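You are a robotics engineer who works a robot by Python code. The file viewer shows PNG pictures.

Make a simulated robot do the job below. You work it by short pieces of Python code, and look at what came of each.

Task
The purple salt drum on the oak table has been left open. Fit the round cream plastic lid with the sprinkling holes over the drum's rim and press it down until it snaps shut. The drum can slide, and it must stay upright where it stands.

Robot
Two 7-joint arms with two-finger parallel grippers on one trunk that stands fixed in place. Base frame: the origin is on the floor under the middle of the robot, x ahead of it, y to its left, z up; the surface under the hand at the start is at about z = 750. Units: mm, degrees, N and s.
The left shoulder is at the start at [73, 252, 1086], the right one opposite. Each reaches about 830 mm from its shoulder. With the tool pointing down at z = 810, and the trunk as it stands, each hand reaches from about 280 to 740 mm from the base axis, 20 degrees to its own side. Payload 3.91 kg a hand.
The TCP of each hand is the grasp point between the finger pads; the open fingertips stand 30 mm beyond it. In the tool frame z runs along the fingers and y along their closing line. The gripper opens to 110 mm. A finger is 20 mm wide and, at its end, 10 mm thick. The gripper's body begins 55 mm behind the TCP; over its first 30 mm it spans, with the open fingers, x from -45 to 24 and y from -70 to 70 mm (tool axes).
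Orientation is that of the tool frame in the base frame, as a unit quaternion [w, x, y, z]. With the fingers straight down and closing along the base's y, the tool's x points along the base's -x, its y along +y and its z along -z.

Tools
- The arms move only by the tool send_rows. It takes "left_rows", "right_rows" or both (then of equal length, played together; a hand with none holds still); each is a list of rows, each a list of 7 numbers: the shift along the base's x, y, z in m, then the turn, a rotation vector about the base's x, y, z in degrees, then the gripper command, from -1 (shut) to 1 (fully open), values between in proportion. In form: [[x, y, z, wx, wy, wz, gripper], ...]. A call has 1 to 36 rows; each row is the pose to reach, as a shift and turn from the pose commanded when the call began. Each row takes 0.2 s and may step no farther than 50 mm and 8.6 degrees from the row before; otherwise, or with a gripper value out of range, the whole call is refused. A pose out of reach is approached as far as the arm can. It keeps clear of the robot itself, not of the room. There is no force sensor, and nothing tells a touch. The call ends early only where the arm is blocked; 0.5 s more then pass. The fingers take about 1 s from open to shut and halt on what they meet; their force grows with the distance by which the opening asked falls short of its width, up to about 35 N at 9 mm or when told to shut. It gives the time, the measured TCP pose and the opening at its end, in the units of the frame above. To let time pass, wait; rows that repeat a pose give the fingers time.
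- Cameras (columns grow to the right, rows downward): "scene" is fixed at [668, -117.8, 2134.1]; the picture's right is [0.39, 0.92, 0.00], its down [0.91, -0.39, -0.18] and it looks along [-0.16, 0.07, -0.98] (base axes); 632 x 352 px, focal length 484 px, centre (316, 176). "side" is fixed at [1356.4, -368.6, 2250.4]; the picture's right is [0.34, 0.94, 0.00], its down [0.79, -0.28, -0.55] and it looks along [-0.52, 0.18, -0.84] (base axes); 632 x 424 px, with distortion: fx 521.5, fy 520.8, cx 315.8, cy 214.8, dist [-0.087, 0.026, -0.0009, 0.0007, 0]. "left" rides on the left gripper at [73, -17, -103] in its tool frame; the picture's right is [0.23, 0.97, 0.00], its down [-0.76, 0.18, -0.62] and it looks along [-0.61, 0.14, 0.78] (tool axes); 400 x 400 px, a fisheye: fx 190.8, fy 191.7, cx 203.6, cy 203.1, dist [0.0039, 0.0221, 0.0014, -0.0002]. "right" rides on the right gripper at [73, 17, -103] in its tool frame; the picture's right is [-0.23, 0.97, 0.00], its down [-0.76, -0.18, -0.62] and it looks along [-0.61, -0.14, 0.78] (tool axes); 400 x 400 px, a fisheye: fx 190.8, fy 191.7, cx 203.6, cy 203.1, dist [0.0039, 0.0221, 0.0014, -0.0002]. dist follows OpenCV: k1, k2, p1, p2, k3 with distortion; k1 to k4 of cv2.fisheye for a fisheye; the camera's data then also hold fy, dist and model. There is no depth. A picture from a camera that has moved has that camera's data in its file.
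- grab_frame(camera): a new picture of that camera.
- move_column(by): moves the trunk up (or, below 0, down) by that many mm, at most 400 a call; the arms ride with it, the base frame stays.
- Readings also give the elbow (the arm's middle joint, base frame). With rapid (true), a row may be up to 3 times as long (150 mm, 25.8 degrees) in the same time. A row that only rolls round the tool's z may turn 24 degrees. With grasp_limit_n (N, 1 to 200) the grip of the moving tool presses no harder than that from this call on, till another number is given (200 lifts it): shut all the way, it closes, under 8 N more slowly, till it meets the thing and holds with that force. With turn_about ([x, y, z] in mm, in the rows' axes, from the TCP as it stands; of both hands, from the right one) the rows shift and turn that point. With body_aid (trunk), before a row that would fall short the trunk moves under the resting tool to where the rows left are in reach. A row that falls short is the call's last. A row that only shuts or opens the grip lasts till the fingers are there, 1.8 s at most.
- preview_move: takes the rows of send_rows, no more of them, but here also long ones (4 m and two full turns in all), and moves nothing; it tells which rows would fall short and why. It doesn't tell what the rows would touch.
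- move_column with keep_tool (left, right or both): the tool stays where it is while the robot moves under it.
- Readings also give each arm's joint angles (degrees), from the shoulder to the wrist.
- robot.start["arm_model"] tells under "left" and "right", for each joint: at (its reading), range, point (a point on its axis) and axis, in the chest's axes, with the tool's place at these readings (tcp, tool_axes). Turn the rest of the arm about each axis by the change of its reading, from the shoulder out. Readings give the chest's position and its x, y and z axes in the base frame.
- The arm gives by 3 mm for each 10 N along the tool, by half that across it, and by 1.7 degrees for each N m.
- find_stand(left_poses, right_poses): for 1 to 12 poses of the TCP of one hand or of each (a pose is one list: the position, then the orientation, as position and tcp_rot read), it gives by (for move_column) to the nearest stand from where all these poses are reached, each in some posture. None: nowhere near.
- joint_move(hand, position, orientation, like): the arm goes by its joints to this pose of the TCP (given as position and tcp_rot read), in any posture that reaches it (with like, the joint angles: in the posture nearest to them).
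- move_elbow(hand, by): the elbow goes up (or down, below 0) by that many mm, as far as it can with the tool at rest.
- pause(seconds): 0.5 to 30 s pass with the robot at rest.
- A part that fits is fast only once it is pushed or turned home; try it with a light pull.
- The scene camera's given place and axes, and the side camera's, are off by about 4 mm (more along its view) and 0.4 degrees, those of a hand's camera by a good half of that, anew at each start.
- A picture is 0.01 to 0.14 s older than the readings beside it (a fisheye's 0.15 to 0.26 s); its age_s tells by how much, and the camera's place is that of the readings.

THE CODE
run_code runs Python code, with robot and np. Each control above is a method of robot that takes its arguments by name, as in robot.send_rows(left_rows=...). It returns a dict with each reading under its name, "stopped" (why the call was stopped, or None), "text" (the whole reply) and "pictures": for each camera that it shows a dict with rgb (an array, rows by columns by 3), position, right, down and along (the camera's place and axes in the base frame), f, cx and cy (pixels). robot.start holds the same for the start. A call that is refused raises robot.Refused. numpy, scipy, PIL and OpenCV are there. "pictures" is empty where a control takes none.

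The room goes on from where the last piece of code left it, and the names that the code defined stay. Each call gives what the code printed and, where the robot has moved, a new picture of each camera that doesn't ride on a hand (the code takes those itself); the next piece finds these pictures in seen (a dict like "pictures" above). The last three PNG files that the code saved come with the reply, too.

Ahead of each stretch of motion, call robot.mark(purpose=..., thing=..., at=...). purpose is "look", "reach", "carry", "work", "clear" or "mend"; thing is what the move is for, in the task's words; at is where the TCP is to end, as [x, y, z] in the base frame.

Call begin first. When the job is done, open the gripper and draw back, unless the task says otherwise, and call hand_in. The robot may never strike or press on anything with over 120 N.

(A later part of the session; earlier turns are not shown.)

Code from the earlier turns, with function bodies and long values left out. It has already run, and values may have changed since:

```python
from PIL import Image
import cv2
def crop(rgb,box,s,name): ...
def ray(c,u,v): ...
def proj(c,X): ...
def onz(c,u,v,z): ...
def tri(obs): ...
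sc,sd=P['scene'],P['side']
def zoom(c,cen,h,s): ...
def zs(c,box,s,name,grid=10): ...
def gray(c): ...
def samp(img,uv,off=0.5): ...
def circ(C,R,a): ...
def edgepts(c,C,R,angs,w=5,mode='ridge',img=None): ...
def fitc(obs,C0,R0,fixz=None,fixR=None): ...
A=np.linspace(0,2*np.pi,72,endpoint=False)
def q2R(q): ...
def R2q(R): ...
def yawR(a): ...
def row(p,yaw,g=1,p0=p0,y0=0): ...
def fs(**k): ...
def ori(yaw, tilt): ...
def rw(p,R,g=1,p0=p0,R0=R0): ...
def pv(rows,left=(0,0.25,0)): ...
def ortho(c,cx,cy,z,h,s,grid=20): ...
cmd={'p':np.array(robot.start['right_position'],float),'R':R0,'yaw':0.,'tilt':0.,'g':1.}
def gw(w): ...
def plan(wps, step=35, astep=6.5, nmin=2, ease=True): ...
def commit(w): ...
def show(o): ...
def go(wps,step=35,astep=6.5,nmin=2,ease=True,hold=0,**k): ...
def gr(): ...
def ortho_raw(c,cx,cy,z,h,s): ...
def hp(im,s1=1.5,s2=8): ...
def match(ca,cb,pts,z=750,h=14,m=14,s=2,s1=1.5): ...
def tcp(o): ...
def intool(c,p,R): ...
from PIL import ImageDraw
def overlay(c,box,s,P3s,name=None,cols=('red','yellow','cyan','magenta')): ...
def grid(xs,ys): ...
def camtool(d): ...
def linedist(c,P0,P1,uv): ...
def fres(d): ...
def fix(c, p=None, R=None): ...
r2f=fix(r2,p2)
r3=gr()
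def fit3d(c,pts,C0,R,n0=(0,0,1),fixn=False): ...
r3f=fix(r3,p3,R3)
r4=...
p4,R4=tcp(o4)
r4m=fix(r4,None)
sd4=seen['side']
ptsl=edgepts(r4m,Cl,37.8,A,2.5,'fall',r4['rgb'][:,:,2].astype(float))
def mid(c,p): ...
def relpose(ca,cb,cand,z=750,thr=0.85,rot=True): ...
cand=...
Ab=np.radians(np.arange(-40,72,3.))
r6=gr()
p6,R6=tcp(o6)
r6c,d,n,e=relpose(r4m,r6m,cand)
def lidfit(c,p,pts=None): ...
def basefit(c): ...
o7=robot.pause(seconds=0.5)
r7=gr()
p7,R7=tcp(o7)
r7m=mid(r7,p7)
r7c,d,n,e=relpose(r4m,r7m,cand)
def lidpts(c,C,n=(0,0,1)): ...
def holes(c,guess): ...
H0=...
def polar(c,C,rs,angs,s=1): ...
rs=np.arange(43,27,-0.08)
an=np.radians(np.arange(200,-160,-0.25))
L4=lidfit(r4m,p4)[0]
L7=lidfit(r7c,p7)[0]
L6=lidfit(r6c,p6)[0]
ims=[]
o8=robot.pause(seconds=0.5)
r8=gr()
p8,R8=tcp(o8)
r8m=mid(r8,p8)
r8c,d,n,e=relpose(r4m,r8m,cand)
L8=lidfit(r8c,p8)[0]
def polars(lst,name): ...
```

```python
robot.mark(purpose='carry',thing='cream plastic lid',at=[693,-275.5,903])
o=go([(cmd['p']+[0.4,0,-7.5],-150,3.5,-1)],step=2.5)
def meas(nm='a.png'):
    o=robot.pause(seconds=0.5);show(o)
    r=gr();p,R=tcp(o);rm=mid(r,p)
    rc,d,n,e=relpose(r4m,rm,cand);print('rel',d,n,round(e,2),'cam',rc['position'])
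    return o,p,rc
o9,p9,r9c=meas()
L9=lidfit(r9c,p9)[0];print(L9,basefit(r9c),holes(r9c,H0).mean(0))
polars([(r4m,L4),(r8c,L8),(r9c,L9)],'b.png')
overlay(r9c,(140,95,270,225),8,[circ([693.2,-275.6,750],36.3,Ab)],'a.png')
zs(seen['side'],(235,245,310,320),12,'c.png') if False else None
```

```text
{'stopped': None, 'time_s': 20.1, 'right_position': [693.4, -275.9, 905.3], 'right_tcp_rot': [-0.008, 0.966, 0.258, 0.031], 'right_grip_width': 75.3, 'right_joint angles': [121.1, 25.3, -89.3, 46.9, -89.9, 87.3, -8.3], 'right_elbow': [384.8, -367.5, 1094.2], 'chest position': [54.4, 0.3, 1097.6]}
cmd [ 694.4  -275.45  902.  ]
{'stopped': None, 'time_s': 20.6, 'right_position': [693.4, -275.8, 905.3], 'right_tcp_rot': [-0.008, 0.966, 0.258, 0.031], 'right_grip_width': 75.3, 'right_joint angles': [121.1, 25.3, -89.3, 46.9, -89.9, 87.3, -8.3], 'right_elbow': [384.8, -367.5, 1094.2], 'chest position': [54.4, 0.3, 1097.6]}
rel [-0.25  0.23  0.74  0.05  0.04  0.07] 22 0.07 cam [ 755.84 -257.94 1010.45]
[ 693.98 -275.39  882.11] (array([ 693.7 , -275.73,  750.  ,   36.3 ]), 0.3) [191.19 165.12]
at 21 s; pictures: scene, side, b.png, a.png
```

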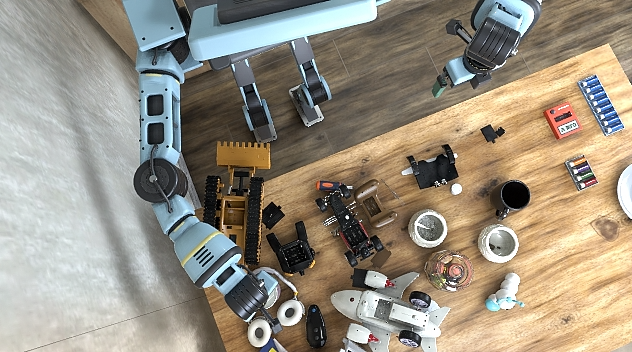

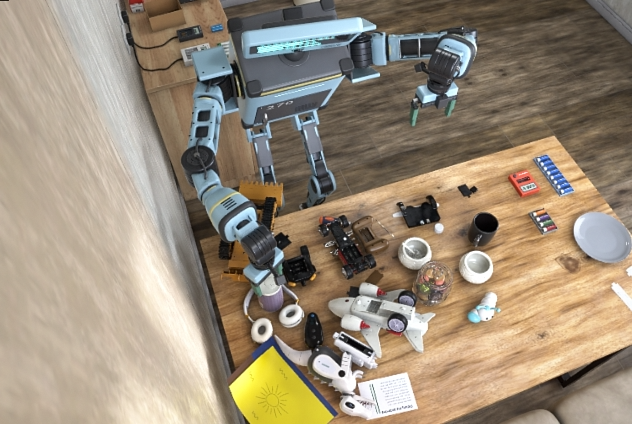

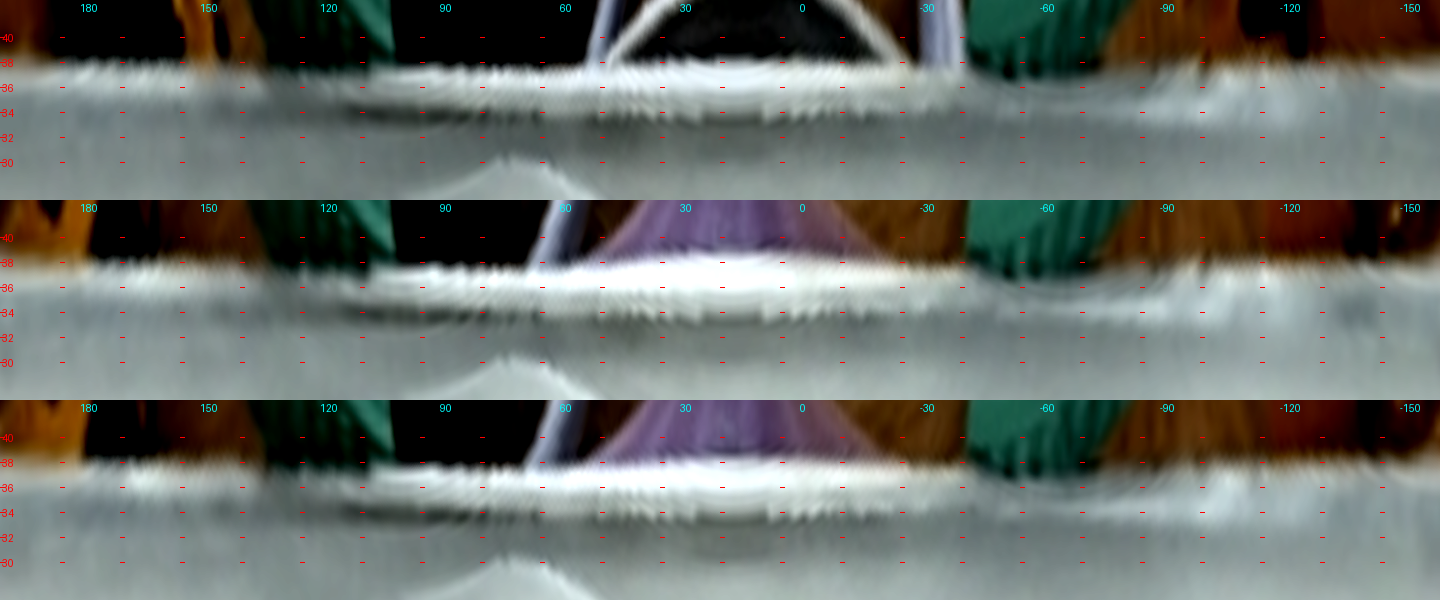

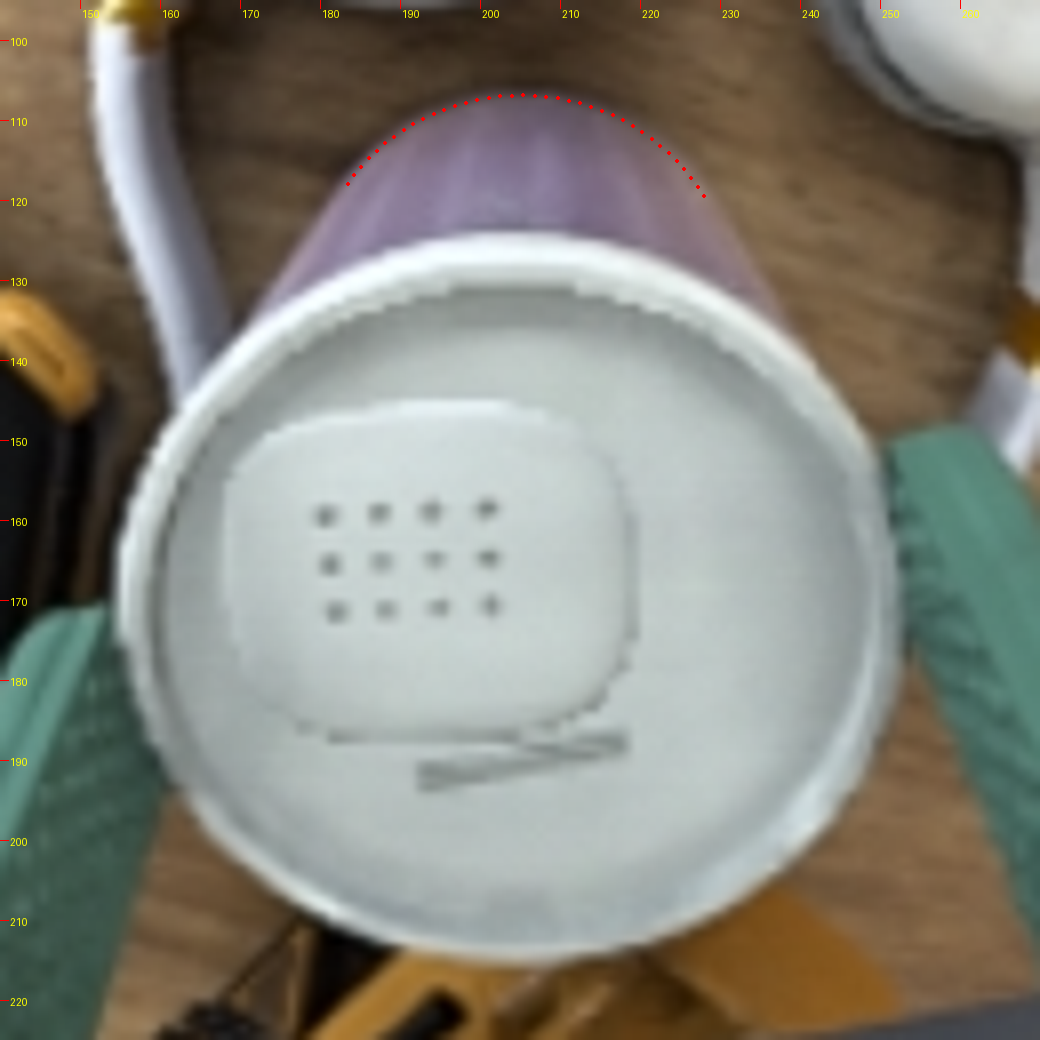

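```python
robot.mark(purpose='work',thing='cream plastic lid',at=[693,-275.7,901])
o=go([(cmd['p']+[0.6,-0.3,-7],-150,3.5,-1)],step=1.8,grasp_limit_n=28)
o10,p10,r10c=meas()
L10=lidfit(r10c,p10)[0];print(L10,basefit(r10c),holes(r10c,H0).mean(0))
polars([(r4m,L4),(r9c,L9),(r10c,L10)],'b.png')
overlay(r10c,(140,95,270,225),8,[circ([693.2,-275.6,750],36.3,Ab)],'a.png')
```

```text
{'stopped': None, 'time_s': 21.8, 'right_position': [693.3, -275.8, 905.2], 'right_tcp_rot': [-0.007, 0.965, 0.259, 0.035], 'right_grip_width': 74.9, 'right_joint angles': [121.0, 25.5, -89.2, 47.3, -90.1, 86.9, -8.2], 'right_elbow': [384.5, -370.0, 1090.1], 'chest position': [53.3, 0.2, 1097.7]}
cmd [ 695.   -275.75  895.  ]
{'stopped': None, 'time_s': 22.3, 'right_position': [693.3, -275.8, 905.1], 'right_tcp_rot': [-0.006, 0.965, 0.259, 0.035], 'right_grip_width': 74.9, 'right_joint angles': [121.0, 25.5, -89.2, 47.3, -90.1, 86.9, -8.2], 'right_elbow': [384.5, -370.0, 1090.1], 'chest position': [53.2, 0.2, 1097.6]}
rel [-0.04 -0.23  0.47  0.06  0.03  0.15] 22 0.07 cam [ 754.87 -258.09 1010.76]
[ 694.   -275.53  881.67] (array([ 693.64, -275.7 ,  750.  ,   36.3 ]), 0.31) [191.2 165.1]
at 22 s; pictures: scene, side, b.png, a.png
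```

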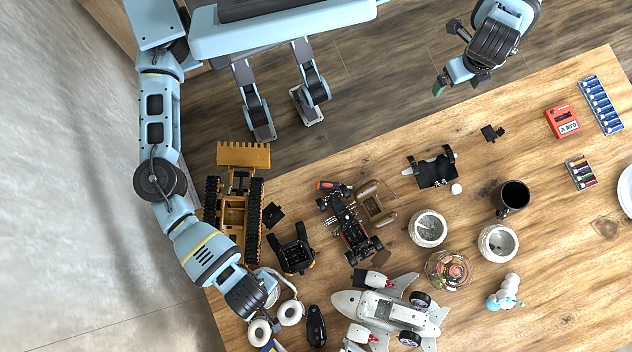

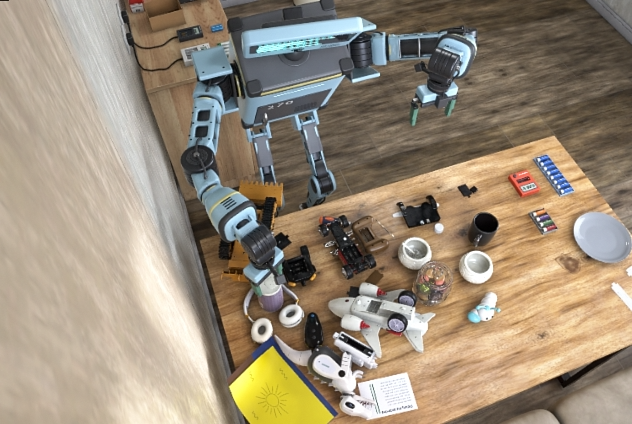

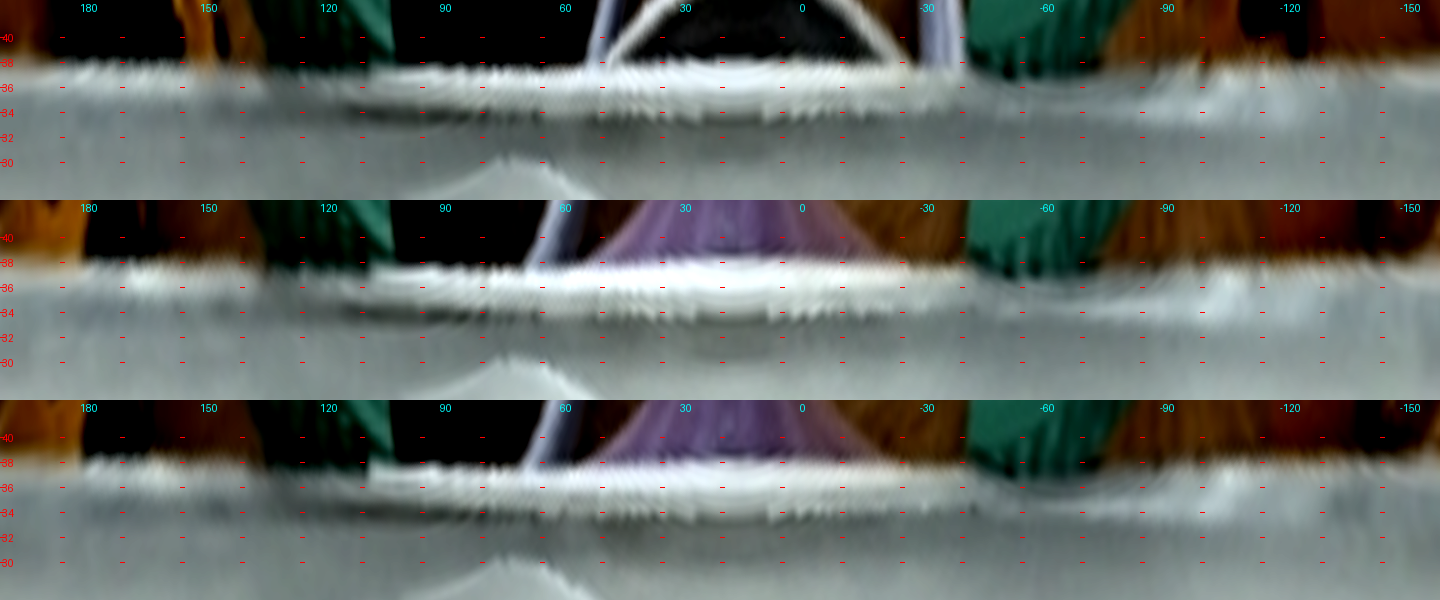

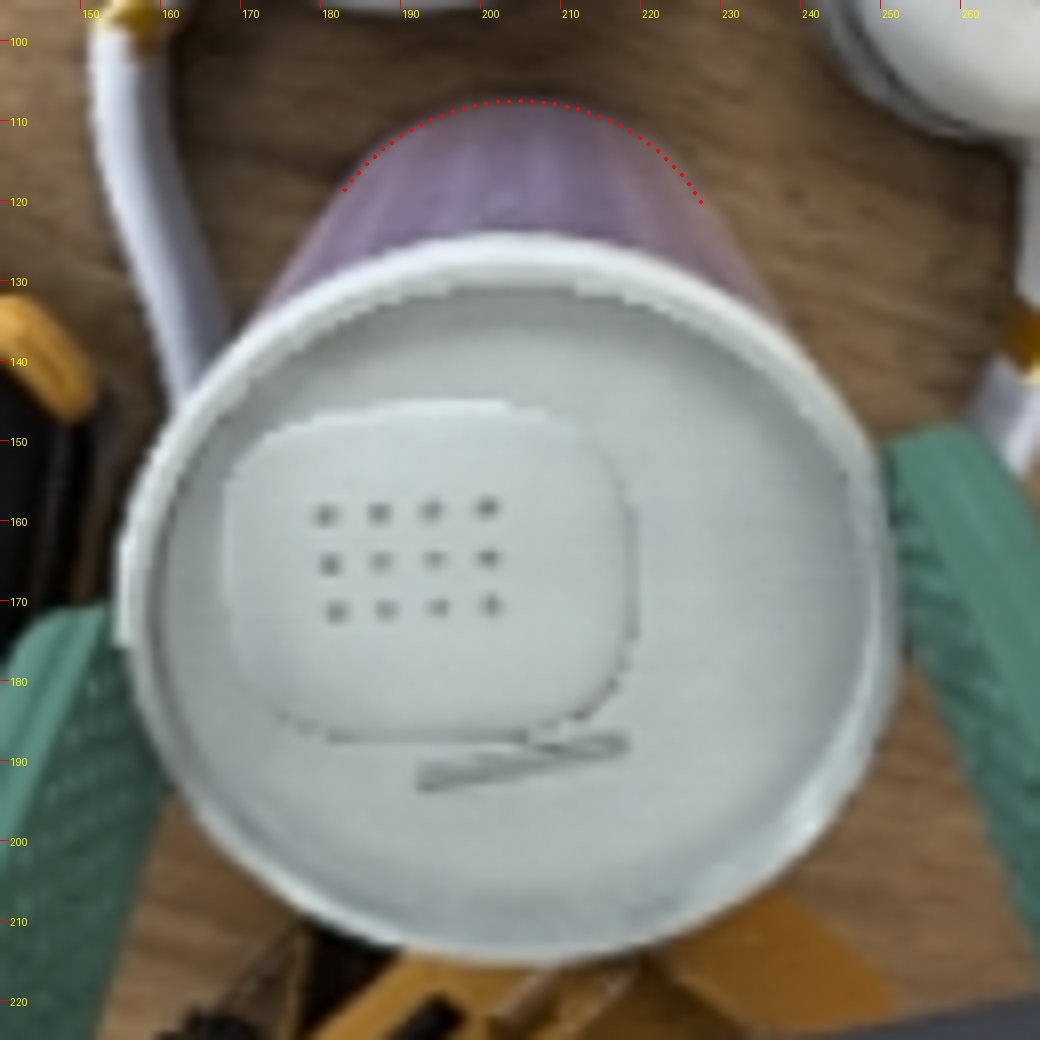

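```python
robot.mark(purpose='reach',thing='top of the cream plastic lid',at=[693.5,-275.7,917])
P0,Rc=cmd['p'].copy(),cmd['R']
def rr_(p,t,g): return rw(p,ori(-150,t),g,P0,Rc)
rows=[rr_((694.6,-275.6,901),3.5,-1),rr_((694.2,-275.45,906.3),3.5,-1),rr_((694.2,-275.45,906.3),3.5,gw(86)),
      rr_((694.2,-275.45,912),2,gw(86)),rr_((694.2,-275.45,918.5),0,gw(86)),rr_((694.2,-275.45,918.5),0,gw(62))]
print(robot.preview_move(right_rows=rows)['text'])
o=robot.send_rows(right_rows=rows);commit([694.2,-275.45,918.5,-150,0,gw(62)]);show(o)
o11,p11,r11c=meas()
print(basefit(r11c))
def lidfree(c,z=882):
    C=np.array([694,-275.6,z]);aa=np.radians(np.r_[np.arange(-30,95,4.),np.arange(150,270,4.)])
    pts=edgepts(c,C,37.8,aa,2.2,'fall',c['rgb'][:,:,2].astype(float));return fit3d(c,pts,C,37.8,fixn=True),fit3d(c,pts,C,37.8)
print(lidfree(r9c),lidfree(r11c),sep='\n')
polars([(r9c,L9),(r11c,L9)],'b.png')
overlay(r11c,(130,85,280,225),7,[circ([693.2,-275.6,750],36.3,Ab),circ(L9,37.8,A)],'a.png')
```

```text
every row is in reach
{'stopped': None, 'time_s': 24.8, 'right_position': [693.9, -275.5, 919.6], 'right_tcp_rot': [0.001, 0.966, 0.26, 0.0], 'right_grip_width': 61.8, 'right_joint angles': [122.6, 21.6, -89.9, 40.6, -89.5, 91.8, -11.1], 'right_elbow': [395.6, -349.8, 1100.4], 'chest position': [55.7, -0.1, 1096.7]}
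{'stopped': None, 'time_s': 25.3, 'right_position': [693.9, -275.5, 919.5], 'right_tcp_rot': [0.001, 0.966, 0.26, 0.0], 'right_grip_width': 61.8, 'right_joint angles': [122.6, 21.6, -89.9, 40.6, -89.5, 91.8, -11.1], 'right_elbow': [395.6, -349.8, 1100.4], 'chest position': [55.7, -0.1, 1096.7]}
rel [ 0.39 -0.66  0.16 -0.    0.01  0.03] 22 0.06 cam [ 762.   -254.72 1018.99]
(array([ 693.69, -275.66,  750.  ,   36.3 ]), 0.23)
((array([ 694.32, -275.42,  882.87]), array([0., 0., 1.]), 0.1712747509656296), (array([ 693.94, -275.48,  881.18]), array([0.04, 0.01, 1.  ]), 0.13984081676635185))
((array([ 695.02, -275.44,  883.43]), array([0., 0., 1.]), 0.16616100233241582), (array([ 694.55, -275.58,  881.79]), array([0.03, 0.01, 1.  ]), 0.13996792842557326))
at 25 s; pictures: scene, side, b.png, a.png
```

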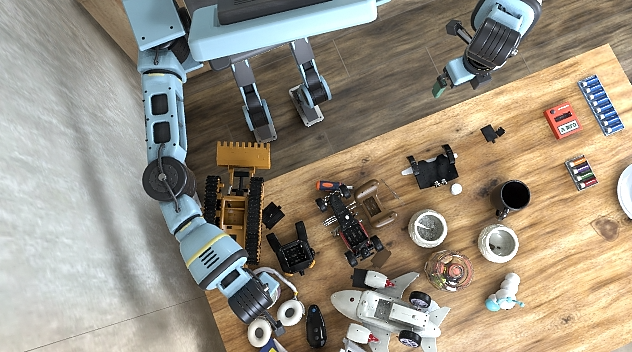

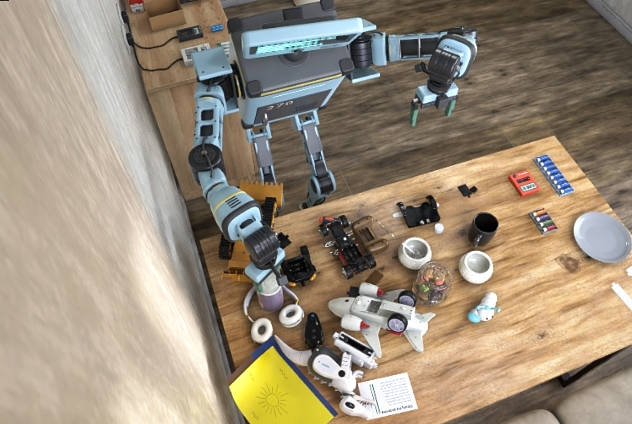

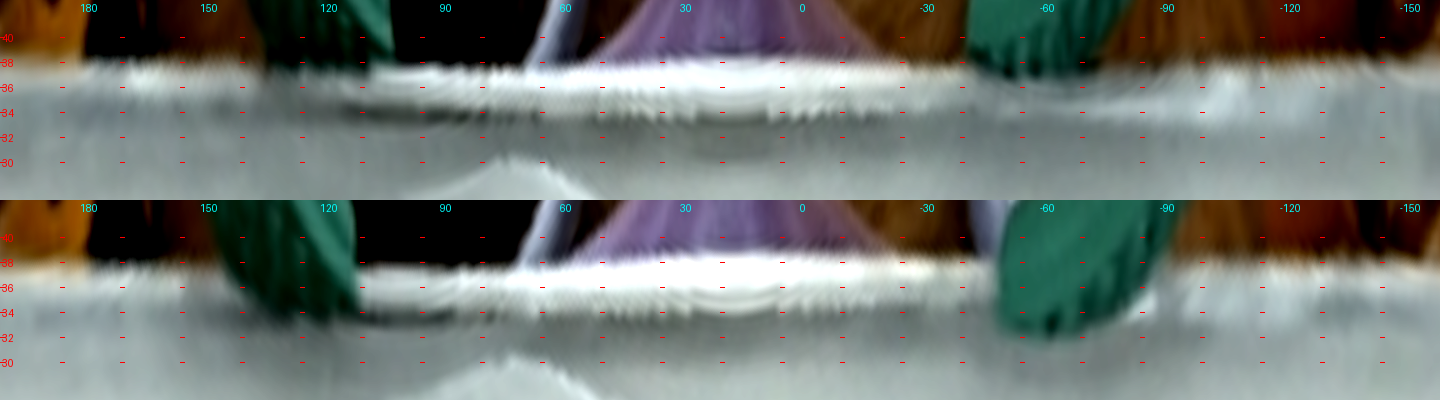

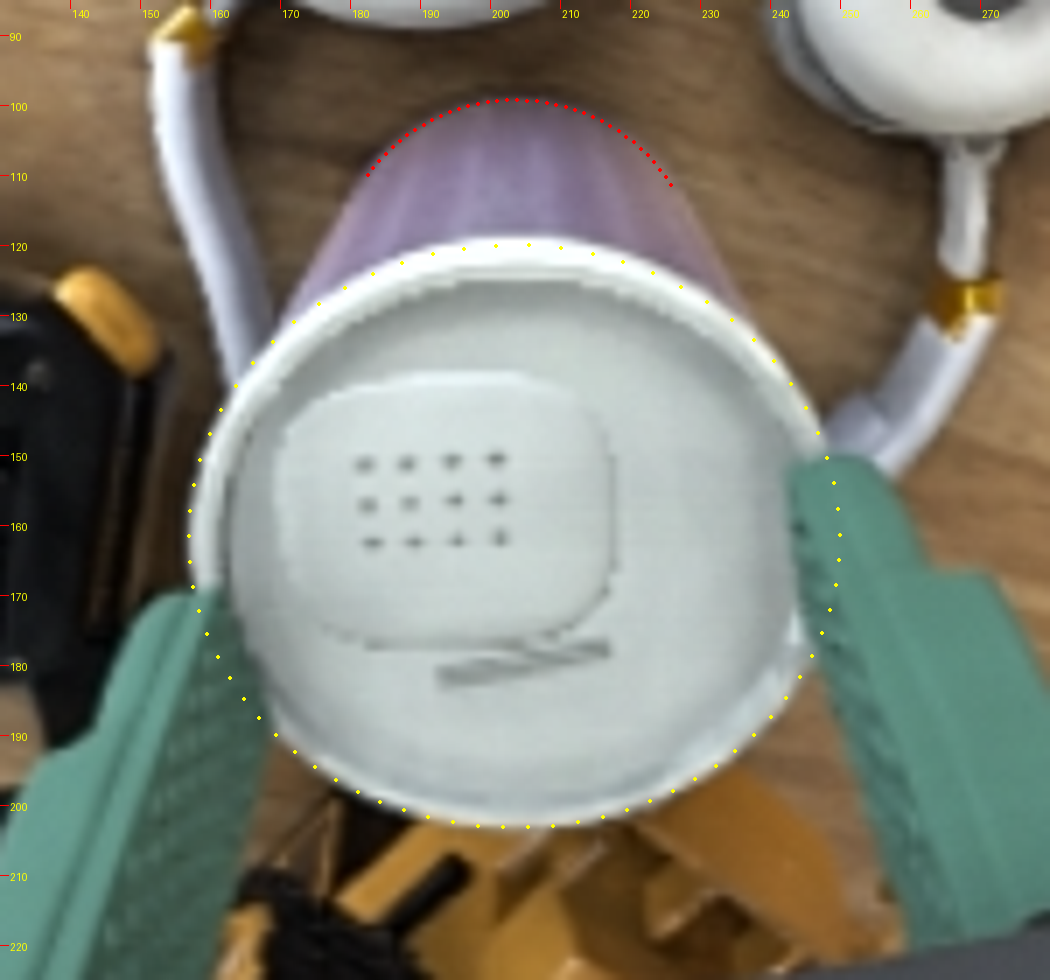

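```python
robot.mark(purpose='work',thing='cream plastic lid',at=[693.6,-275.7,908])
o=go([((694.2,-275.5,911),-150,0,gw(62)),((695.0,-275.8,896),-150,0,gw(62))],step=3.3)
o12,p12,r12c=meas()
print(basefit(r12c));print(lidfree(r12c,p12[2]-30))
L12=lidfree(r12c,p12[2]-30)[0][0]
polars([(r11c,L9),(r12c,L12)],'b.png')
overlay(r12c,(130,85,280,225),7,[circ([693.2,-275.6,750],36.3,Ab),circ(L9,37.8,A)],'a.png')
```

```text
{'stopped': None, 'time_s': 27.3, 'right_position': [692.5, -274.9, 912.1], 'right_tcp_rot': [0.0, 0.966, 0.259, 0.003], 'right_grip_width': 61.9, 'right_joint angles': [121.7, 21.1, -89.8, 39.3, -89.8, 90.9, -11.9], 'right_elbow': [394.0, -346.0, 1094.0], 'chest position': [52.0, 1.5, 1098.8]}
cmd [ 695.  -275.8  896. ]
{'stopped': None, 'time_s': 27.8, 'right_position': [692.6, -274.9, 912.1], 'right_tcp_rot': [0.0, 0.966, 0.259, 0.003], 'right_grip_width': 61.9, 'right_joint angles': [121.7, 21.1, -89.8, 39.2, -89.8, 91.0, -11.9], 'right_elbow': [394.0, -346.0, 1094.0], 'chest position': [52.0, 1.5, 1098.7]}
rel [ 1.31  0.17  0.19  0.01  0.   -0.01] 22 0.08 cam [ 761.81 -254.82 1012.3 ]
(array([ 693.73, -275.6 ,  750.  ,   36.3 ]), 0.2)
((array([ 695.28, -275.41,  883.39]), array([0., 0., 1.]), 0.19125204102977378), (array([ 694.73, -275.47,  881.55]), array([0.04, 0.02, 1.  ]), 0.09355859726959537))
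at 28 s; pictures: scene, side, b.png, a.png
```

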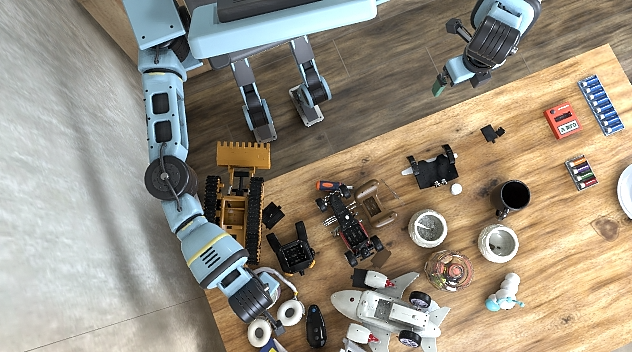

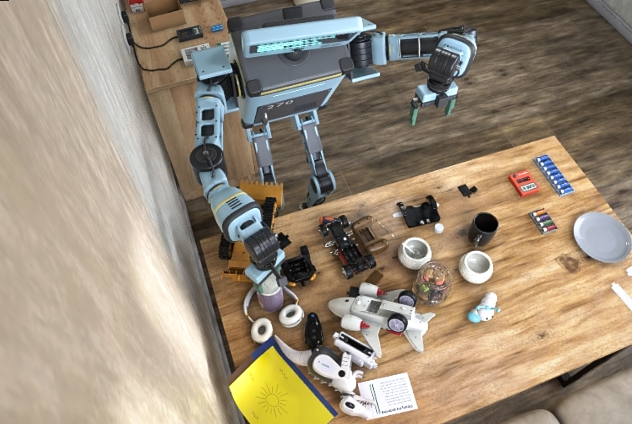

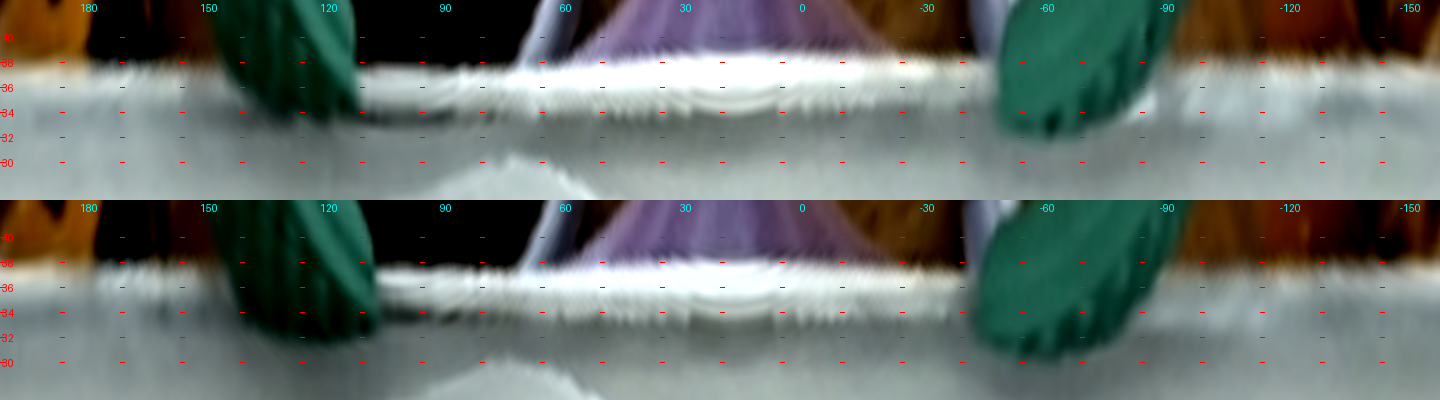

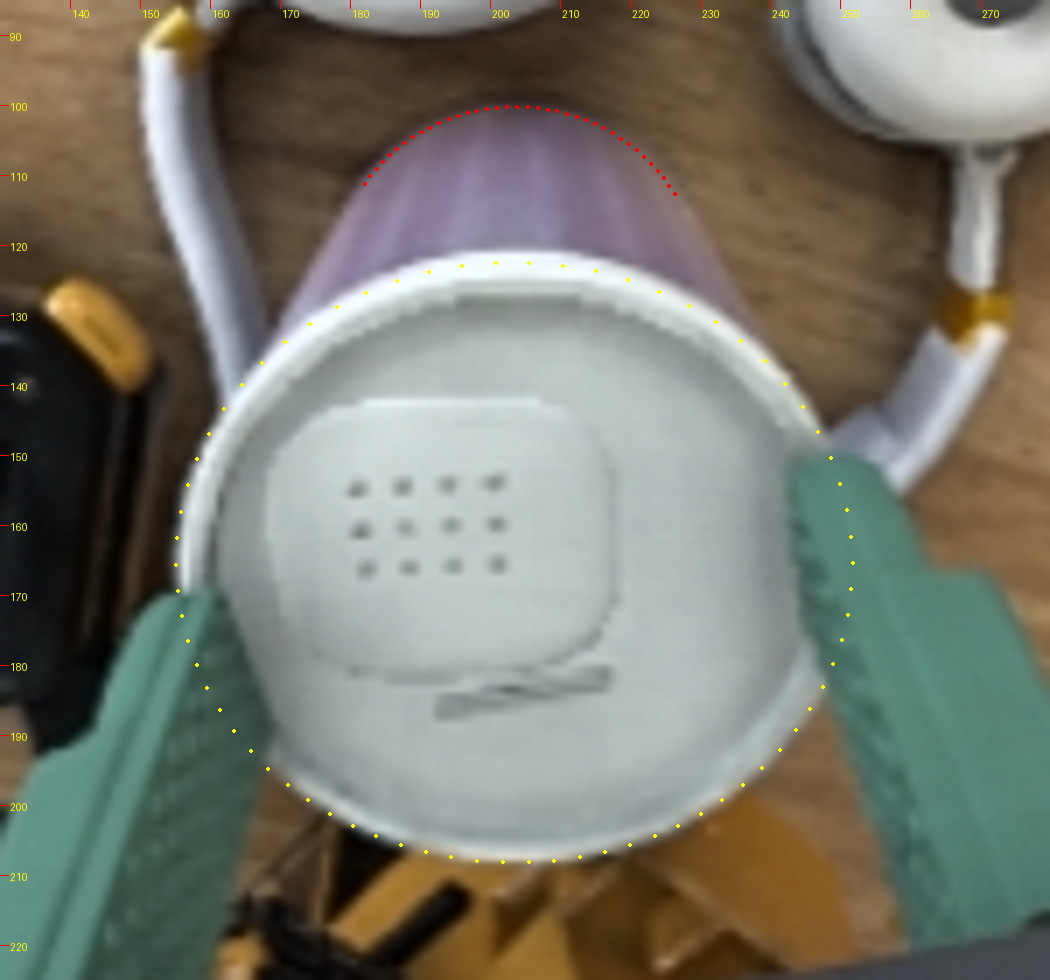

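```python
robot.mark(purpose='work',thing='cream plastic lid',at=[693.6,-275.7,908])
for zc,xc,yc in ((891.5,695.3,-275.9),(887,695.6,-276.0)):
    o=go([((xc,yc,zc),-150,0,gw(62))],step=2.5)
    if o is None or o['stopped'] or o['right_position'][2]<910.3: break
o13,p13,r13c=meas()
print(basefit(r13c));print(lidfree(r13c,p13[2]-30))
L13=lidfree(r13c,p13[2]-30)[0][0]
polars([(r12c,L12),(r13c,L13)],'b.png')
overlay(r13c,(130,85,280,225),7,[circ([693.2,-275.6,750],36.3,Ab),circ(L9,37.8,A)],'a.png')
```

```text
{'stopped': None, 'time_s': 28.6, 'right_position': [692.4, -274.9, 912.1], 'right_tcp_rot': [0.001, 0.966, 0.26, 0.004], 'right_grip_width': 61.9, 'right_joint angles': [121.7, 21.3, -89.7, 39.6, -89.8, 90.8, -11.7], 'right_elbow': [393.2, -343.7, 1091.3], 'chest position': [51.7, 1.6, 1098.8]}
cmd [ 695.3 -275.9  891.5]
{'stopped': None, 'time_s': 29.4, 'right_position': [692.3, -274.9, 912.1], 'right_tcp_rot': [0.0, 0.966, 0.259, 0.007], 'right_grip_width': 61.9, 'right_joint angles': [121.6, 21.4, -89.7, 39.7, -89.9, 90.6, -11.7], 'right_elbow': [393.3, -347.2, 1093.5], 'chest position': [52.6, 1.1, 1098.4]}
cmd [ 695.6 -276.   887. ]
{'stopped': None, 'time_s': 29.9, 'right_position': [692.3, -274.9, 912.1], 'right_tcp_rot': [0.0, 0.966, 0.259, 0.007], 'right_grip_width': 61.9, 'right_joint angles': [121.6, 21.4, -89.7, 39.8, -89.9, 90.6, -11.7], 'right_elbow': [394.4, -342.3, 1093.2], 'chest position': [52.6, 1.2, 1098.4]}
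rel [1.2  0.56 0.4  0.02 0.02 0.09] 22 0.07 cam [ 760.69 -255.   1012.83]
(array([ 693.66, -275.4 ,  750.  ,   36.3 ]), 0.24)
((array([ 695.04, -275.29,  883.26]), array([0., 0., 1.]), 0.21693636327267996), (array([ 694.57, -275.36,  881.61]), array([0.03, 0.01, 1.  ]), 0.1248165233739087))
at 30 s; pictures: scene, side, b.png, a.png
```

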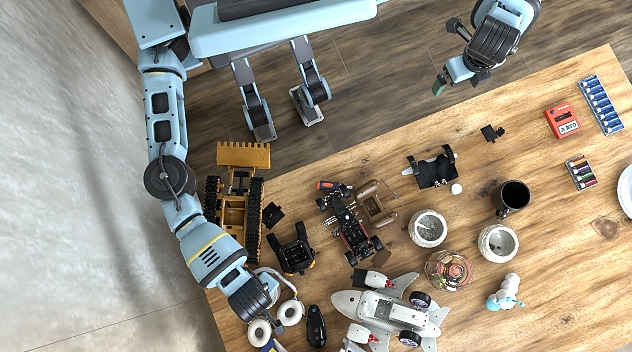

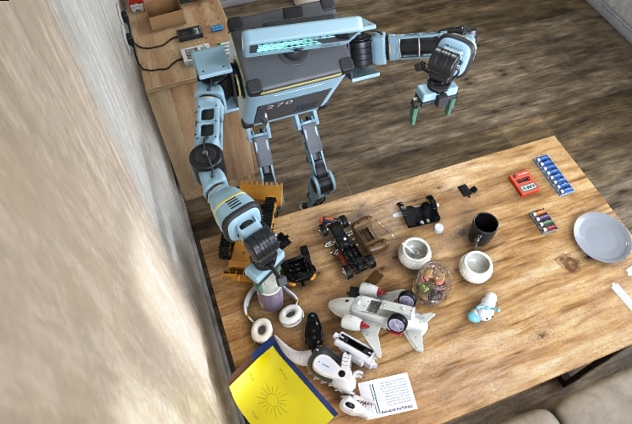

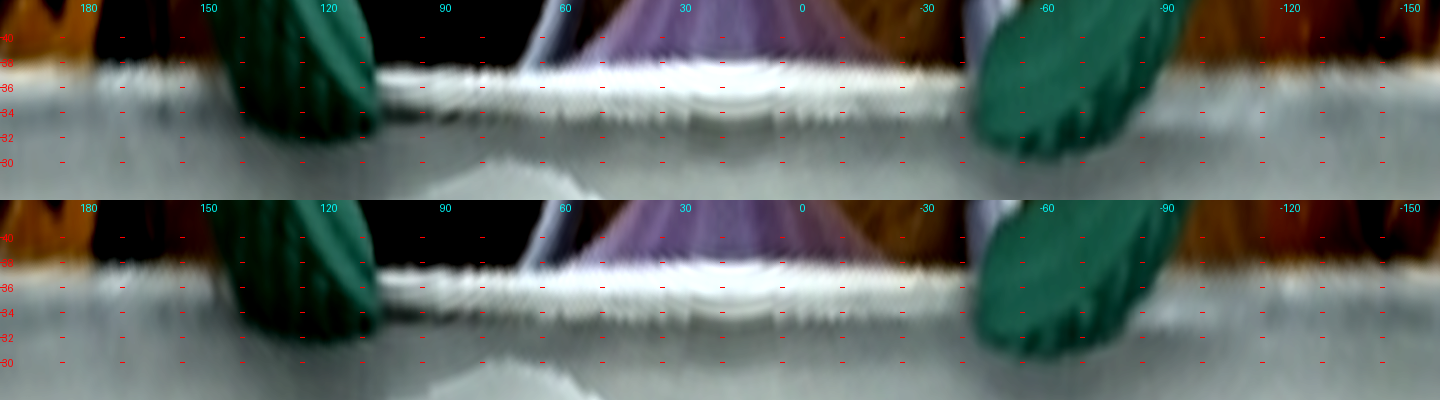

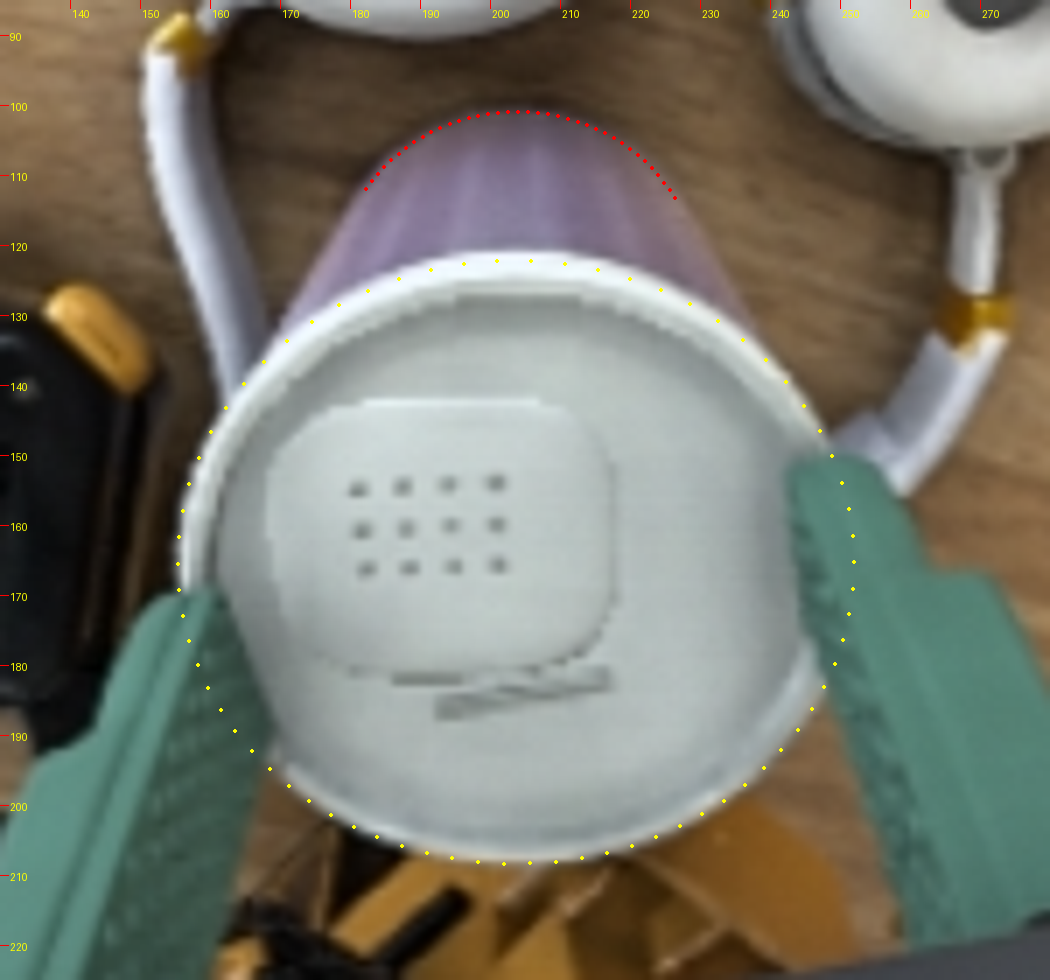

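```python
sd13=seen['side']
robot.mark(purpose='work',thing='cream plastic lid (light pull to test it)',at=[693.6,-275.7,914])
P0,Rc=cmd['p'].copy(),cmd['R']
X,Y=693.9,-275.45
rows=[rr_((695.1,-275.8,895),0,gw(62)),rr_((694.5,-275.6,905),0,gw(62)),rr_((X,Y,914),0,gw(62)),rr_((X,Y,914),0,gw(85)),
      rr_((X,Y,910),0,gw(85)),rr_((X,Y,906.6),0,gw(85)),rr_((X,Y,906.6),0,-1)]
print(robot.preview_move(right_rows=rows)['text'])
o=robot.send_rows(right_rows=rows,grasp_limit_n=15);commit([X,Y,906.6,-150,0,-1]);show(o)
r14=gr();p14=tcp(o)[0];r14c=relpose(r4m,mid(r14,p14),cand)[0];print(r14c['position'],basefit(r14c),lidfree(r14c))
if 73<o['right_grip_width']<77:
    o=go([((X,Y,913.6),-150,0,-1)],step=2.5)
    o15,p15,r15c=meas()
    print(basefit(r15c));print(lidfree(r15c,p15[2]-25))
    Image.fromarray(np.hstack([np.array(zs(c,(140,85,270,225),6,None)) for c in (r14,r15c)])).save('a.png')
    sd15=robot.grab_frame(camera='side')['pictures']['side']
    Image.fromarray(np.hstack([np.array(zs(c,(245,270,295,320),14,None)) for c in (sd13,sd15)])).save('b.png')
```

```text
every row is in reach
{'stopped': None, 'time_s': 32.7, 'right_position': [692.7, -276.6, 906.4], 'right_tcp_rot': [-0.002, 0.966, 0.259, -0.001], 'right_grip_width': 74.9, 'right_joint angles': [121.3, 22.0, -89.7, 40.9, -89.7, 90.9, -11.2], 'right_elbow': [391.9, -349.1, 1090.8], 'chest position': [54.7, 0.6, 1097.1]}
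[ 761.2  -256.07 1005.35] (array([ 693.88, -275.81,  750.  ,   36.3 ]), 0.29) ((array([ 695.07, -275.46,  883.39]), array([0., 0., 1.]), 0.2532265750154252), (array([ 694.45, -275.52,  881.42]), array([0.04, 0.02, 1.  ]), 0.1259042148257663))
{'stopped': None, 'time_s': 34.1, 'right_position': [693.2, -276.0, 912.3], 'right_tcp_rot': [-0.001, 0.966, 0.259, -0.001], 'right_grip_width': 74.9, 'right_joint angles': [121.9, 21.8, -89.6, 40.8, -89.7, 91.5, -11.1], 'right_elbow': [393.0, -348.0, 1093.5], 'chest position': [54.9, 0.6, 1097.1]}
cmd [ 693.9  -275.45  913.6 ]
{'stopped': None, 'time_s': 34.6, 'right_position': [693.2, -275.9, 912.1], 'right_tcp_rot': [-0.001, 0.966, 0.259, -0.001], 'right_grip_width': 74.9, 'right_joint angles': [121.9, 21.8, -89.6, 40.8, -89.7, 91.5, -11.1], 'right_elbow': [393.0, -348.0, 1093.5], 'chest position': [54.9, 0.6, 1097.1]}
rel [0.51 0.02 0.48 0.   0.01 0.11] 21 0.06 cam [ 761.93 -255.2  1011.98]
(array([ 693.62, -275.47,  750.  ,   36.3 ]), 0.24)
((array([ 695.59, -274.77,  890.06]), array([0., 0., 1.]), 0.2621712112835226), (array([ 694.98, -274.83,  888.08]), array([0.04, 0.02, 1.  ]), 0.11981212558997356))
at 35 s; pictures: scene, side, a.png, b.png
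```

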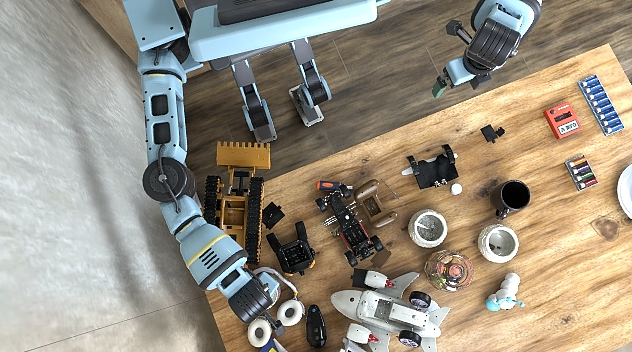

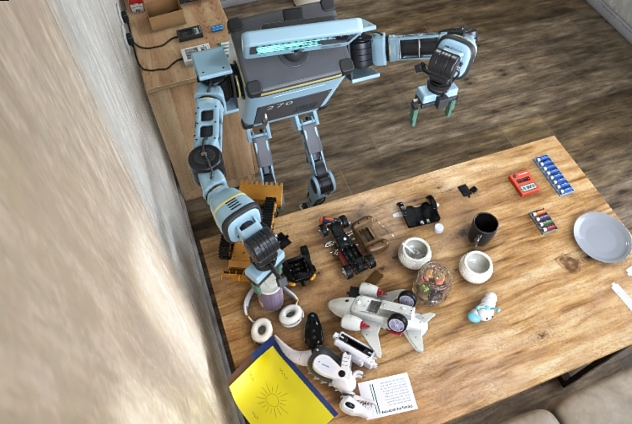

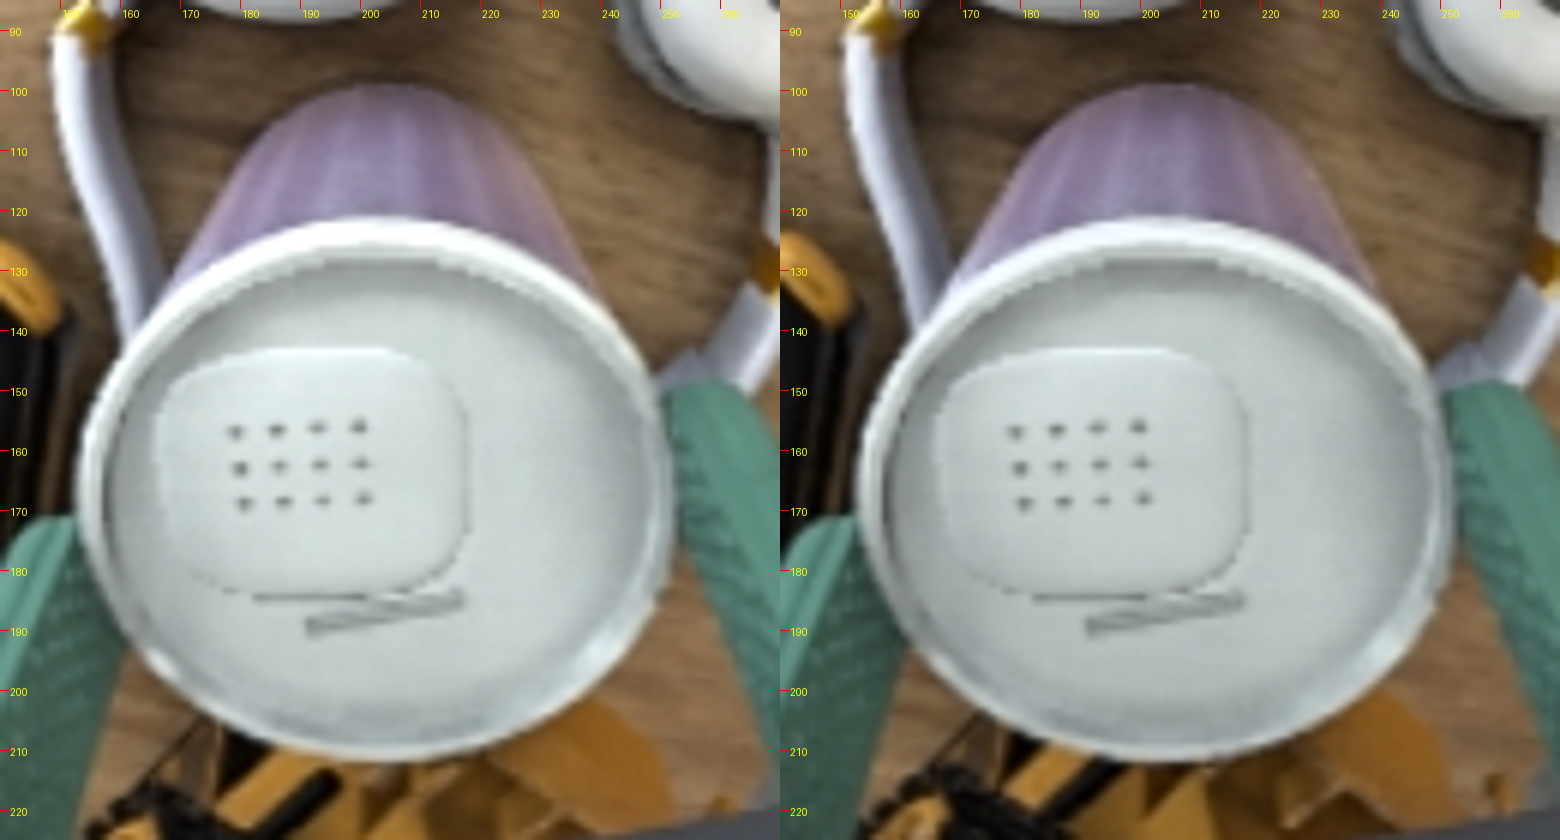

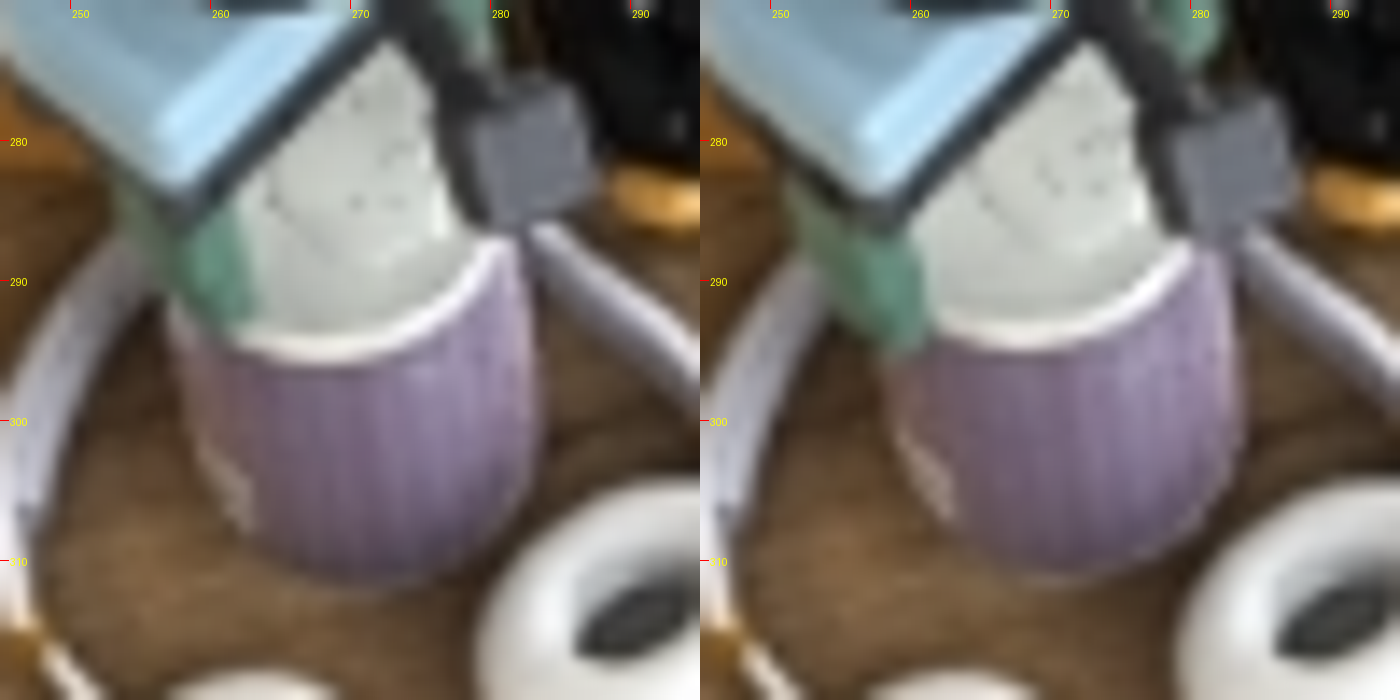

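```python
def shift(a,b,box,m=3,s=8):
    def up(c,bx): 
        im=Image.fromarray(c['rgb']).crop(bx);return np.array(im.resize((im.width*s,im.height*s),Image.BICUBIC)).astype(np.float32)
    t=up(a,box);I=up(b,(box[0]-m,box[1]-m,box[2]+m,box[3]+m))
    R=cv2.matchTemplate(I,t,cv2.TM_CCOEFF_NORMED);i,j=np.unravel_index(R.argmax(),R.shape);return round(j/s-m,2),round(i/s-m,2),round(float(R.max()),2)
print('label',shift(sd13,sd15,(258,300,266,309)),'foot',shift(sd13,sd15,(264,307,277,315)),'band',shift(sd13,sd15,(263,291,276,299)),'earcup',shift(sd13,sd15,(282,305,298,320)))
print('expected if the drum rose 6.6:',proj(sd15,[730,-280,756.6])-proj(sd15,[730,-280,750]))
print('hand cam: drum body',shift(r14,r15c,(183,96,226,119)),'lid',shift(r14,r15c,(170,140,220,190)),'earcup',shift(r14,r15c,(180,70,215,90),m=4))
print('expected if the drum stayed:',proj(r15c,[728.5,-265,750])-proj(r14c,[728.5,-265,750]),proj(r15c,circ([693.4,-275.7,874.5],37.1,np.radians([17.])))-proj(r14c,circ([693.4,-275.7,874.5],37.1,np.radians([17.]))))
def prof(c,u0,u1,v0,v1,ch=1): return np.round(c['rgb'][v0:v1,u0:u1,ch].mean(1))
for nm,c in (('start',sd),('sd4',sd4),('pressed',sd13),('pulled',sd15)): print(nm,prof(c,266,270,290,300),prof(c,269,274,306,316,2))
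for nm,c in (('r14',r14),('r15',r15c)): print(nm,prof(c,200,208,94,104,2),prof(c,200,208,116,130))
```

```text
label (np.float64(0.0), np.float64(-0.5), 0.97) foot (np.float64(-0.38), np.float64(-0.62), 0.92) band (np.float64(0.12), np.float64(-1.0), 0.99) earcup (np.float64(0.0), np.float64(0.0), 1.0)
expected if the drum rose 6.6: [[-0.15 -0.83]]
hand cam: drum body (np.float64(0.25), np.float64(-0.25), 0.99) lid (np.float64(0.0), np.float64(0.0), 0.99) earcup (np.float64(0.88), np.float64(0.25), 1.0)
expected if the drum stayed: [[ 0.47 -0.2 ]] [[ 0.92 -1.23]]
start [128. 124. 120. 120. 209. 198. 102. 102. 102. 101.] [109. 102.  93.  84.  74.  73.  66.  51.  50.  52.]
sd4 [118. 119. 117. 118. 208. 198. 101. 103. 103. 102.] [109. 102.  94.  84.  74.  72.  67.  52.  50.  51.]
pressed [188. 184. 179. 182. 232. 206. 104. 104. 104. 102.] [108. 100.  92.  84.  73.  70.  66.  51.  50.  53.]
pulled [196. 187. 192. 229. 208. 107. 108. 107. 105. 102.] [107. 100.  93.  83.  76.  77.  52.  47.  47.  51.]
r14 [ 28.  34.  36.  31.  38.  74.  86.  98. 107. 116.] [140. 138. 136. 134. 145. 211. 247. 255. 255. 239. 211. 209. 173. 158.]
r15 [ 25.  31.  32.  28.  37.  84.  93. 101. 105. 112.] [130. 130. 129. 127. 137. 197. 229. 250. 251. 222. 195. 193. 156. 142.]
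at 35 s; pictures: none, as the robot has not moved
```

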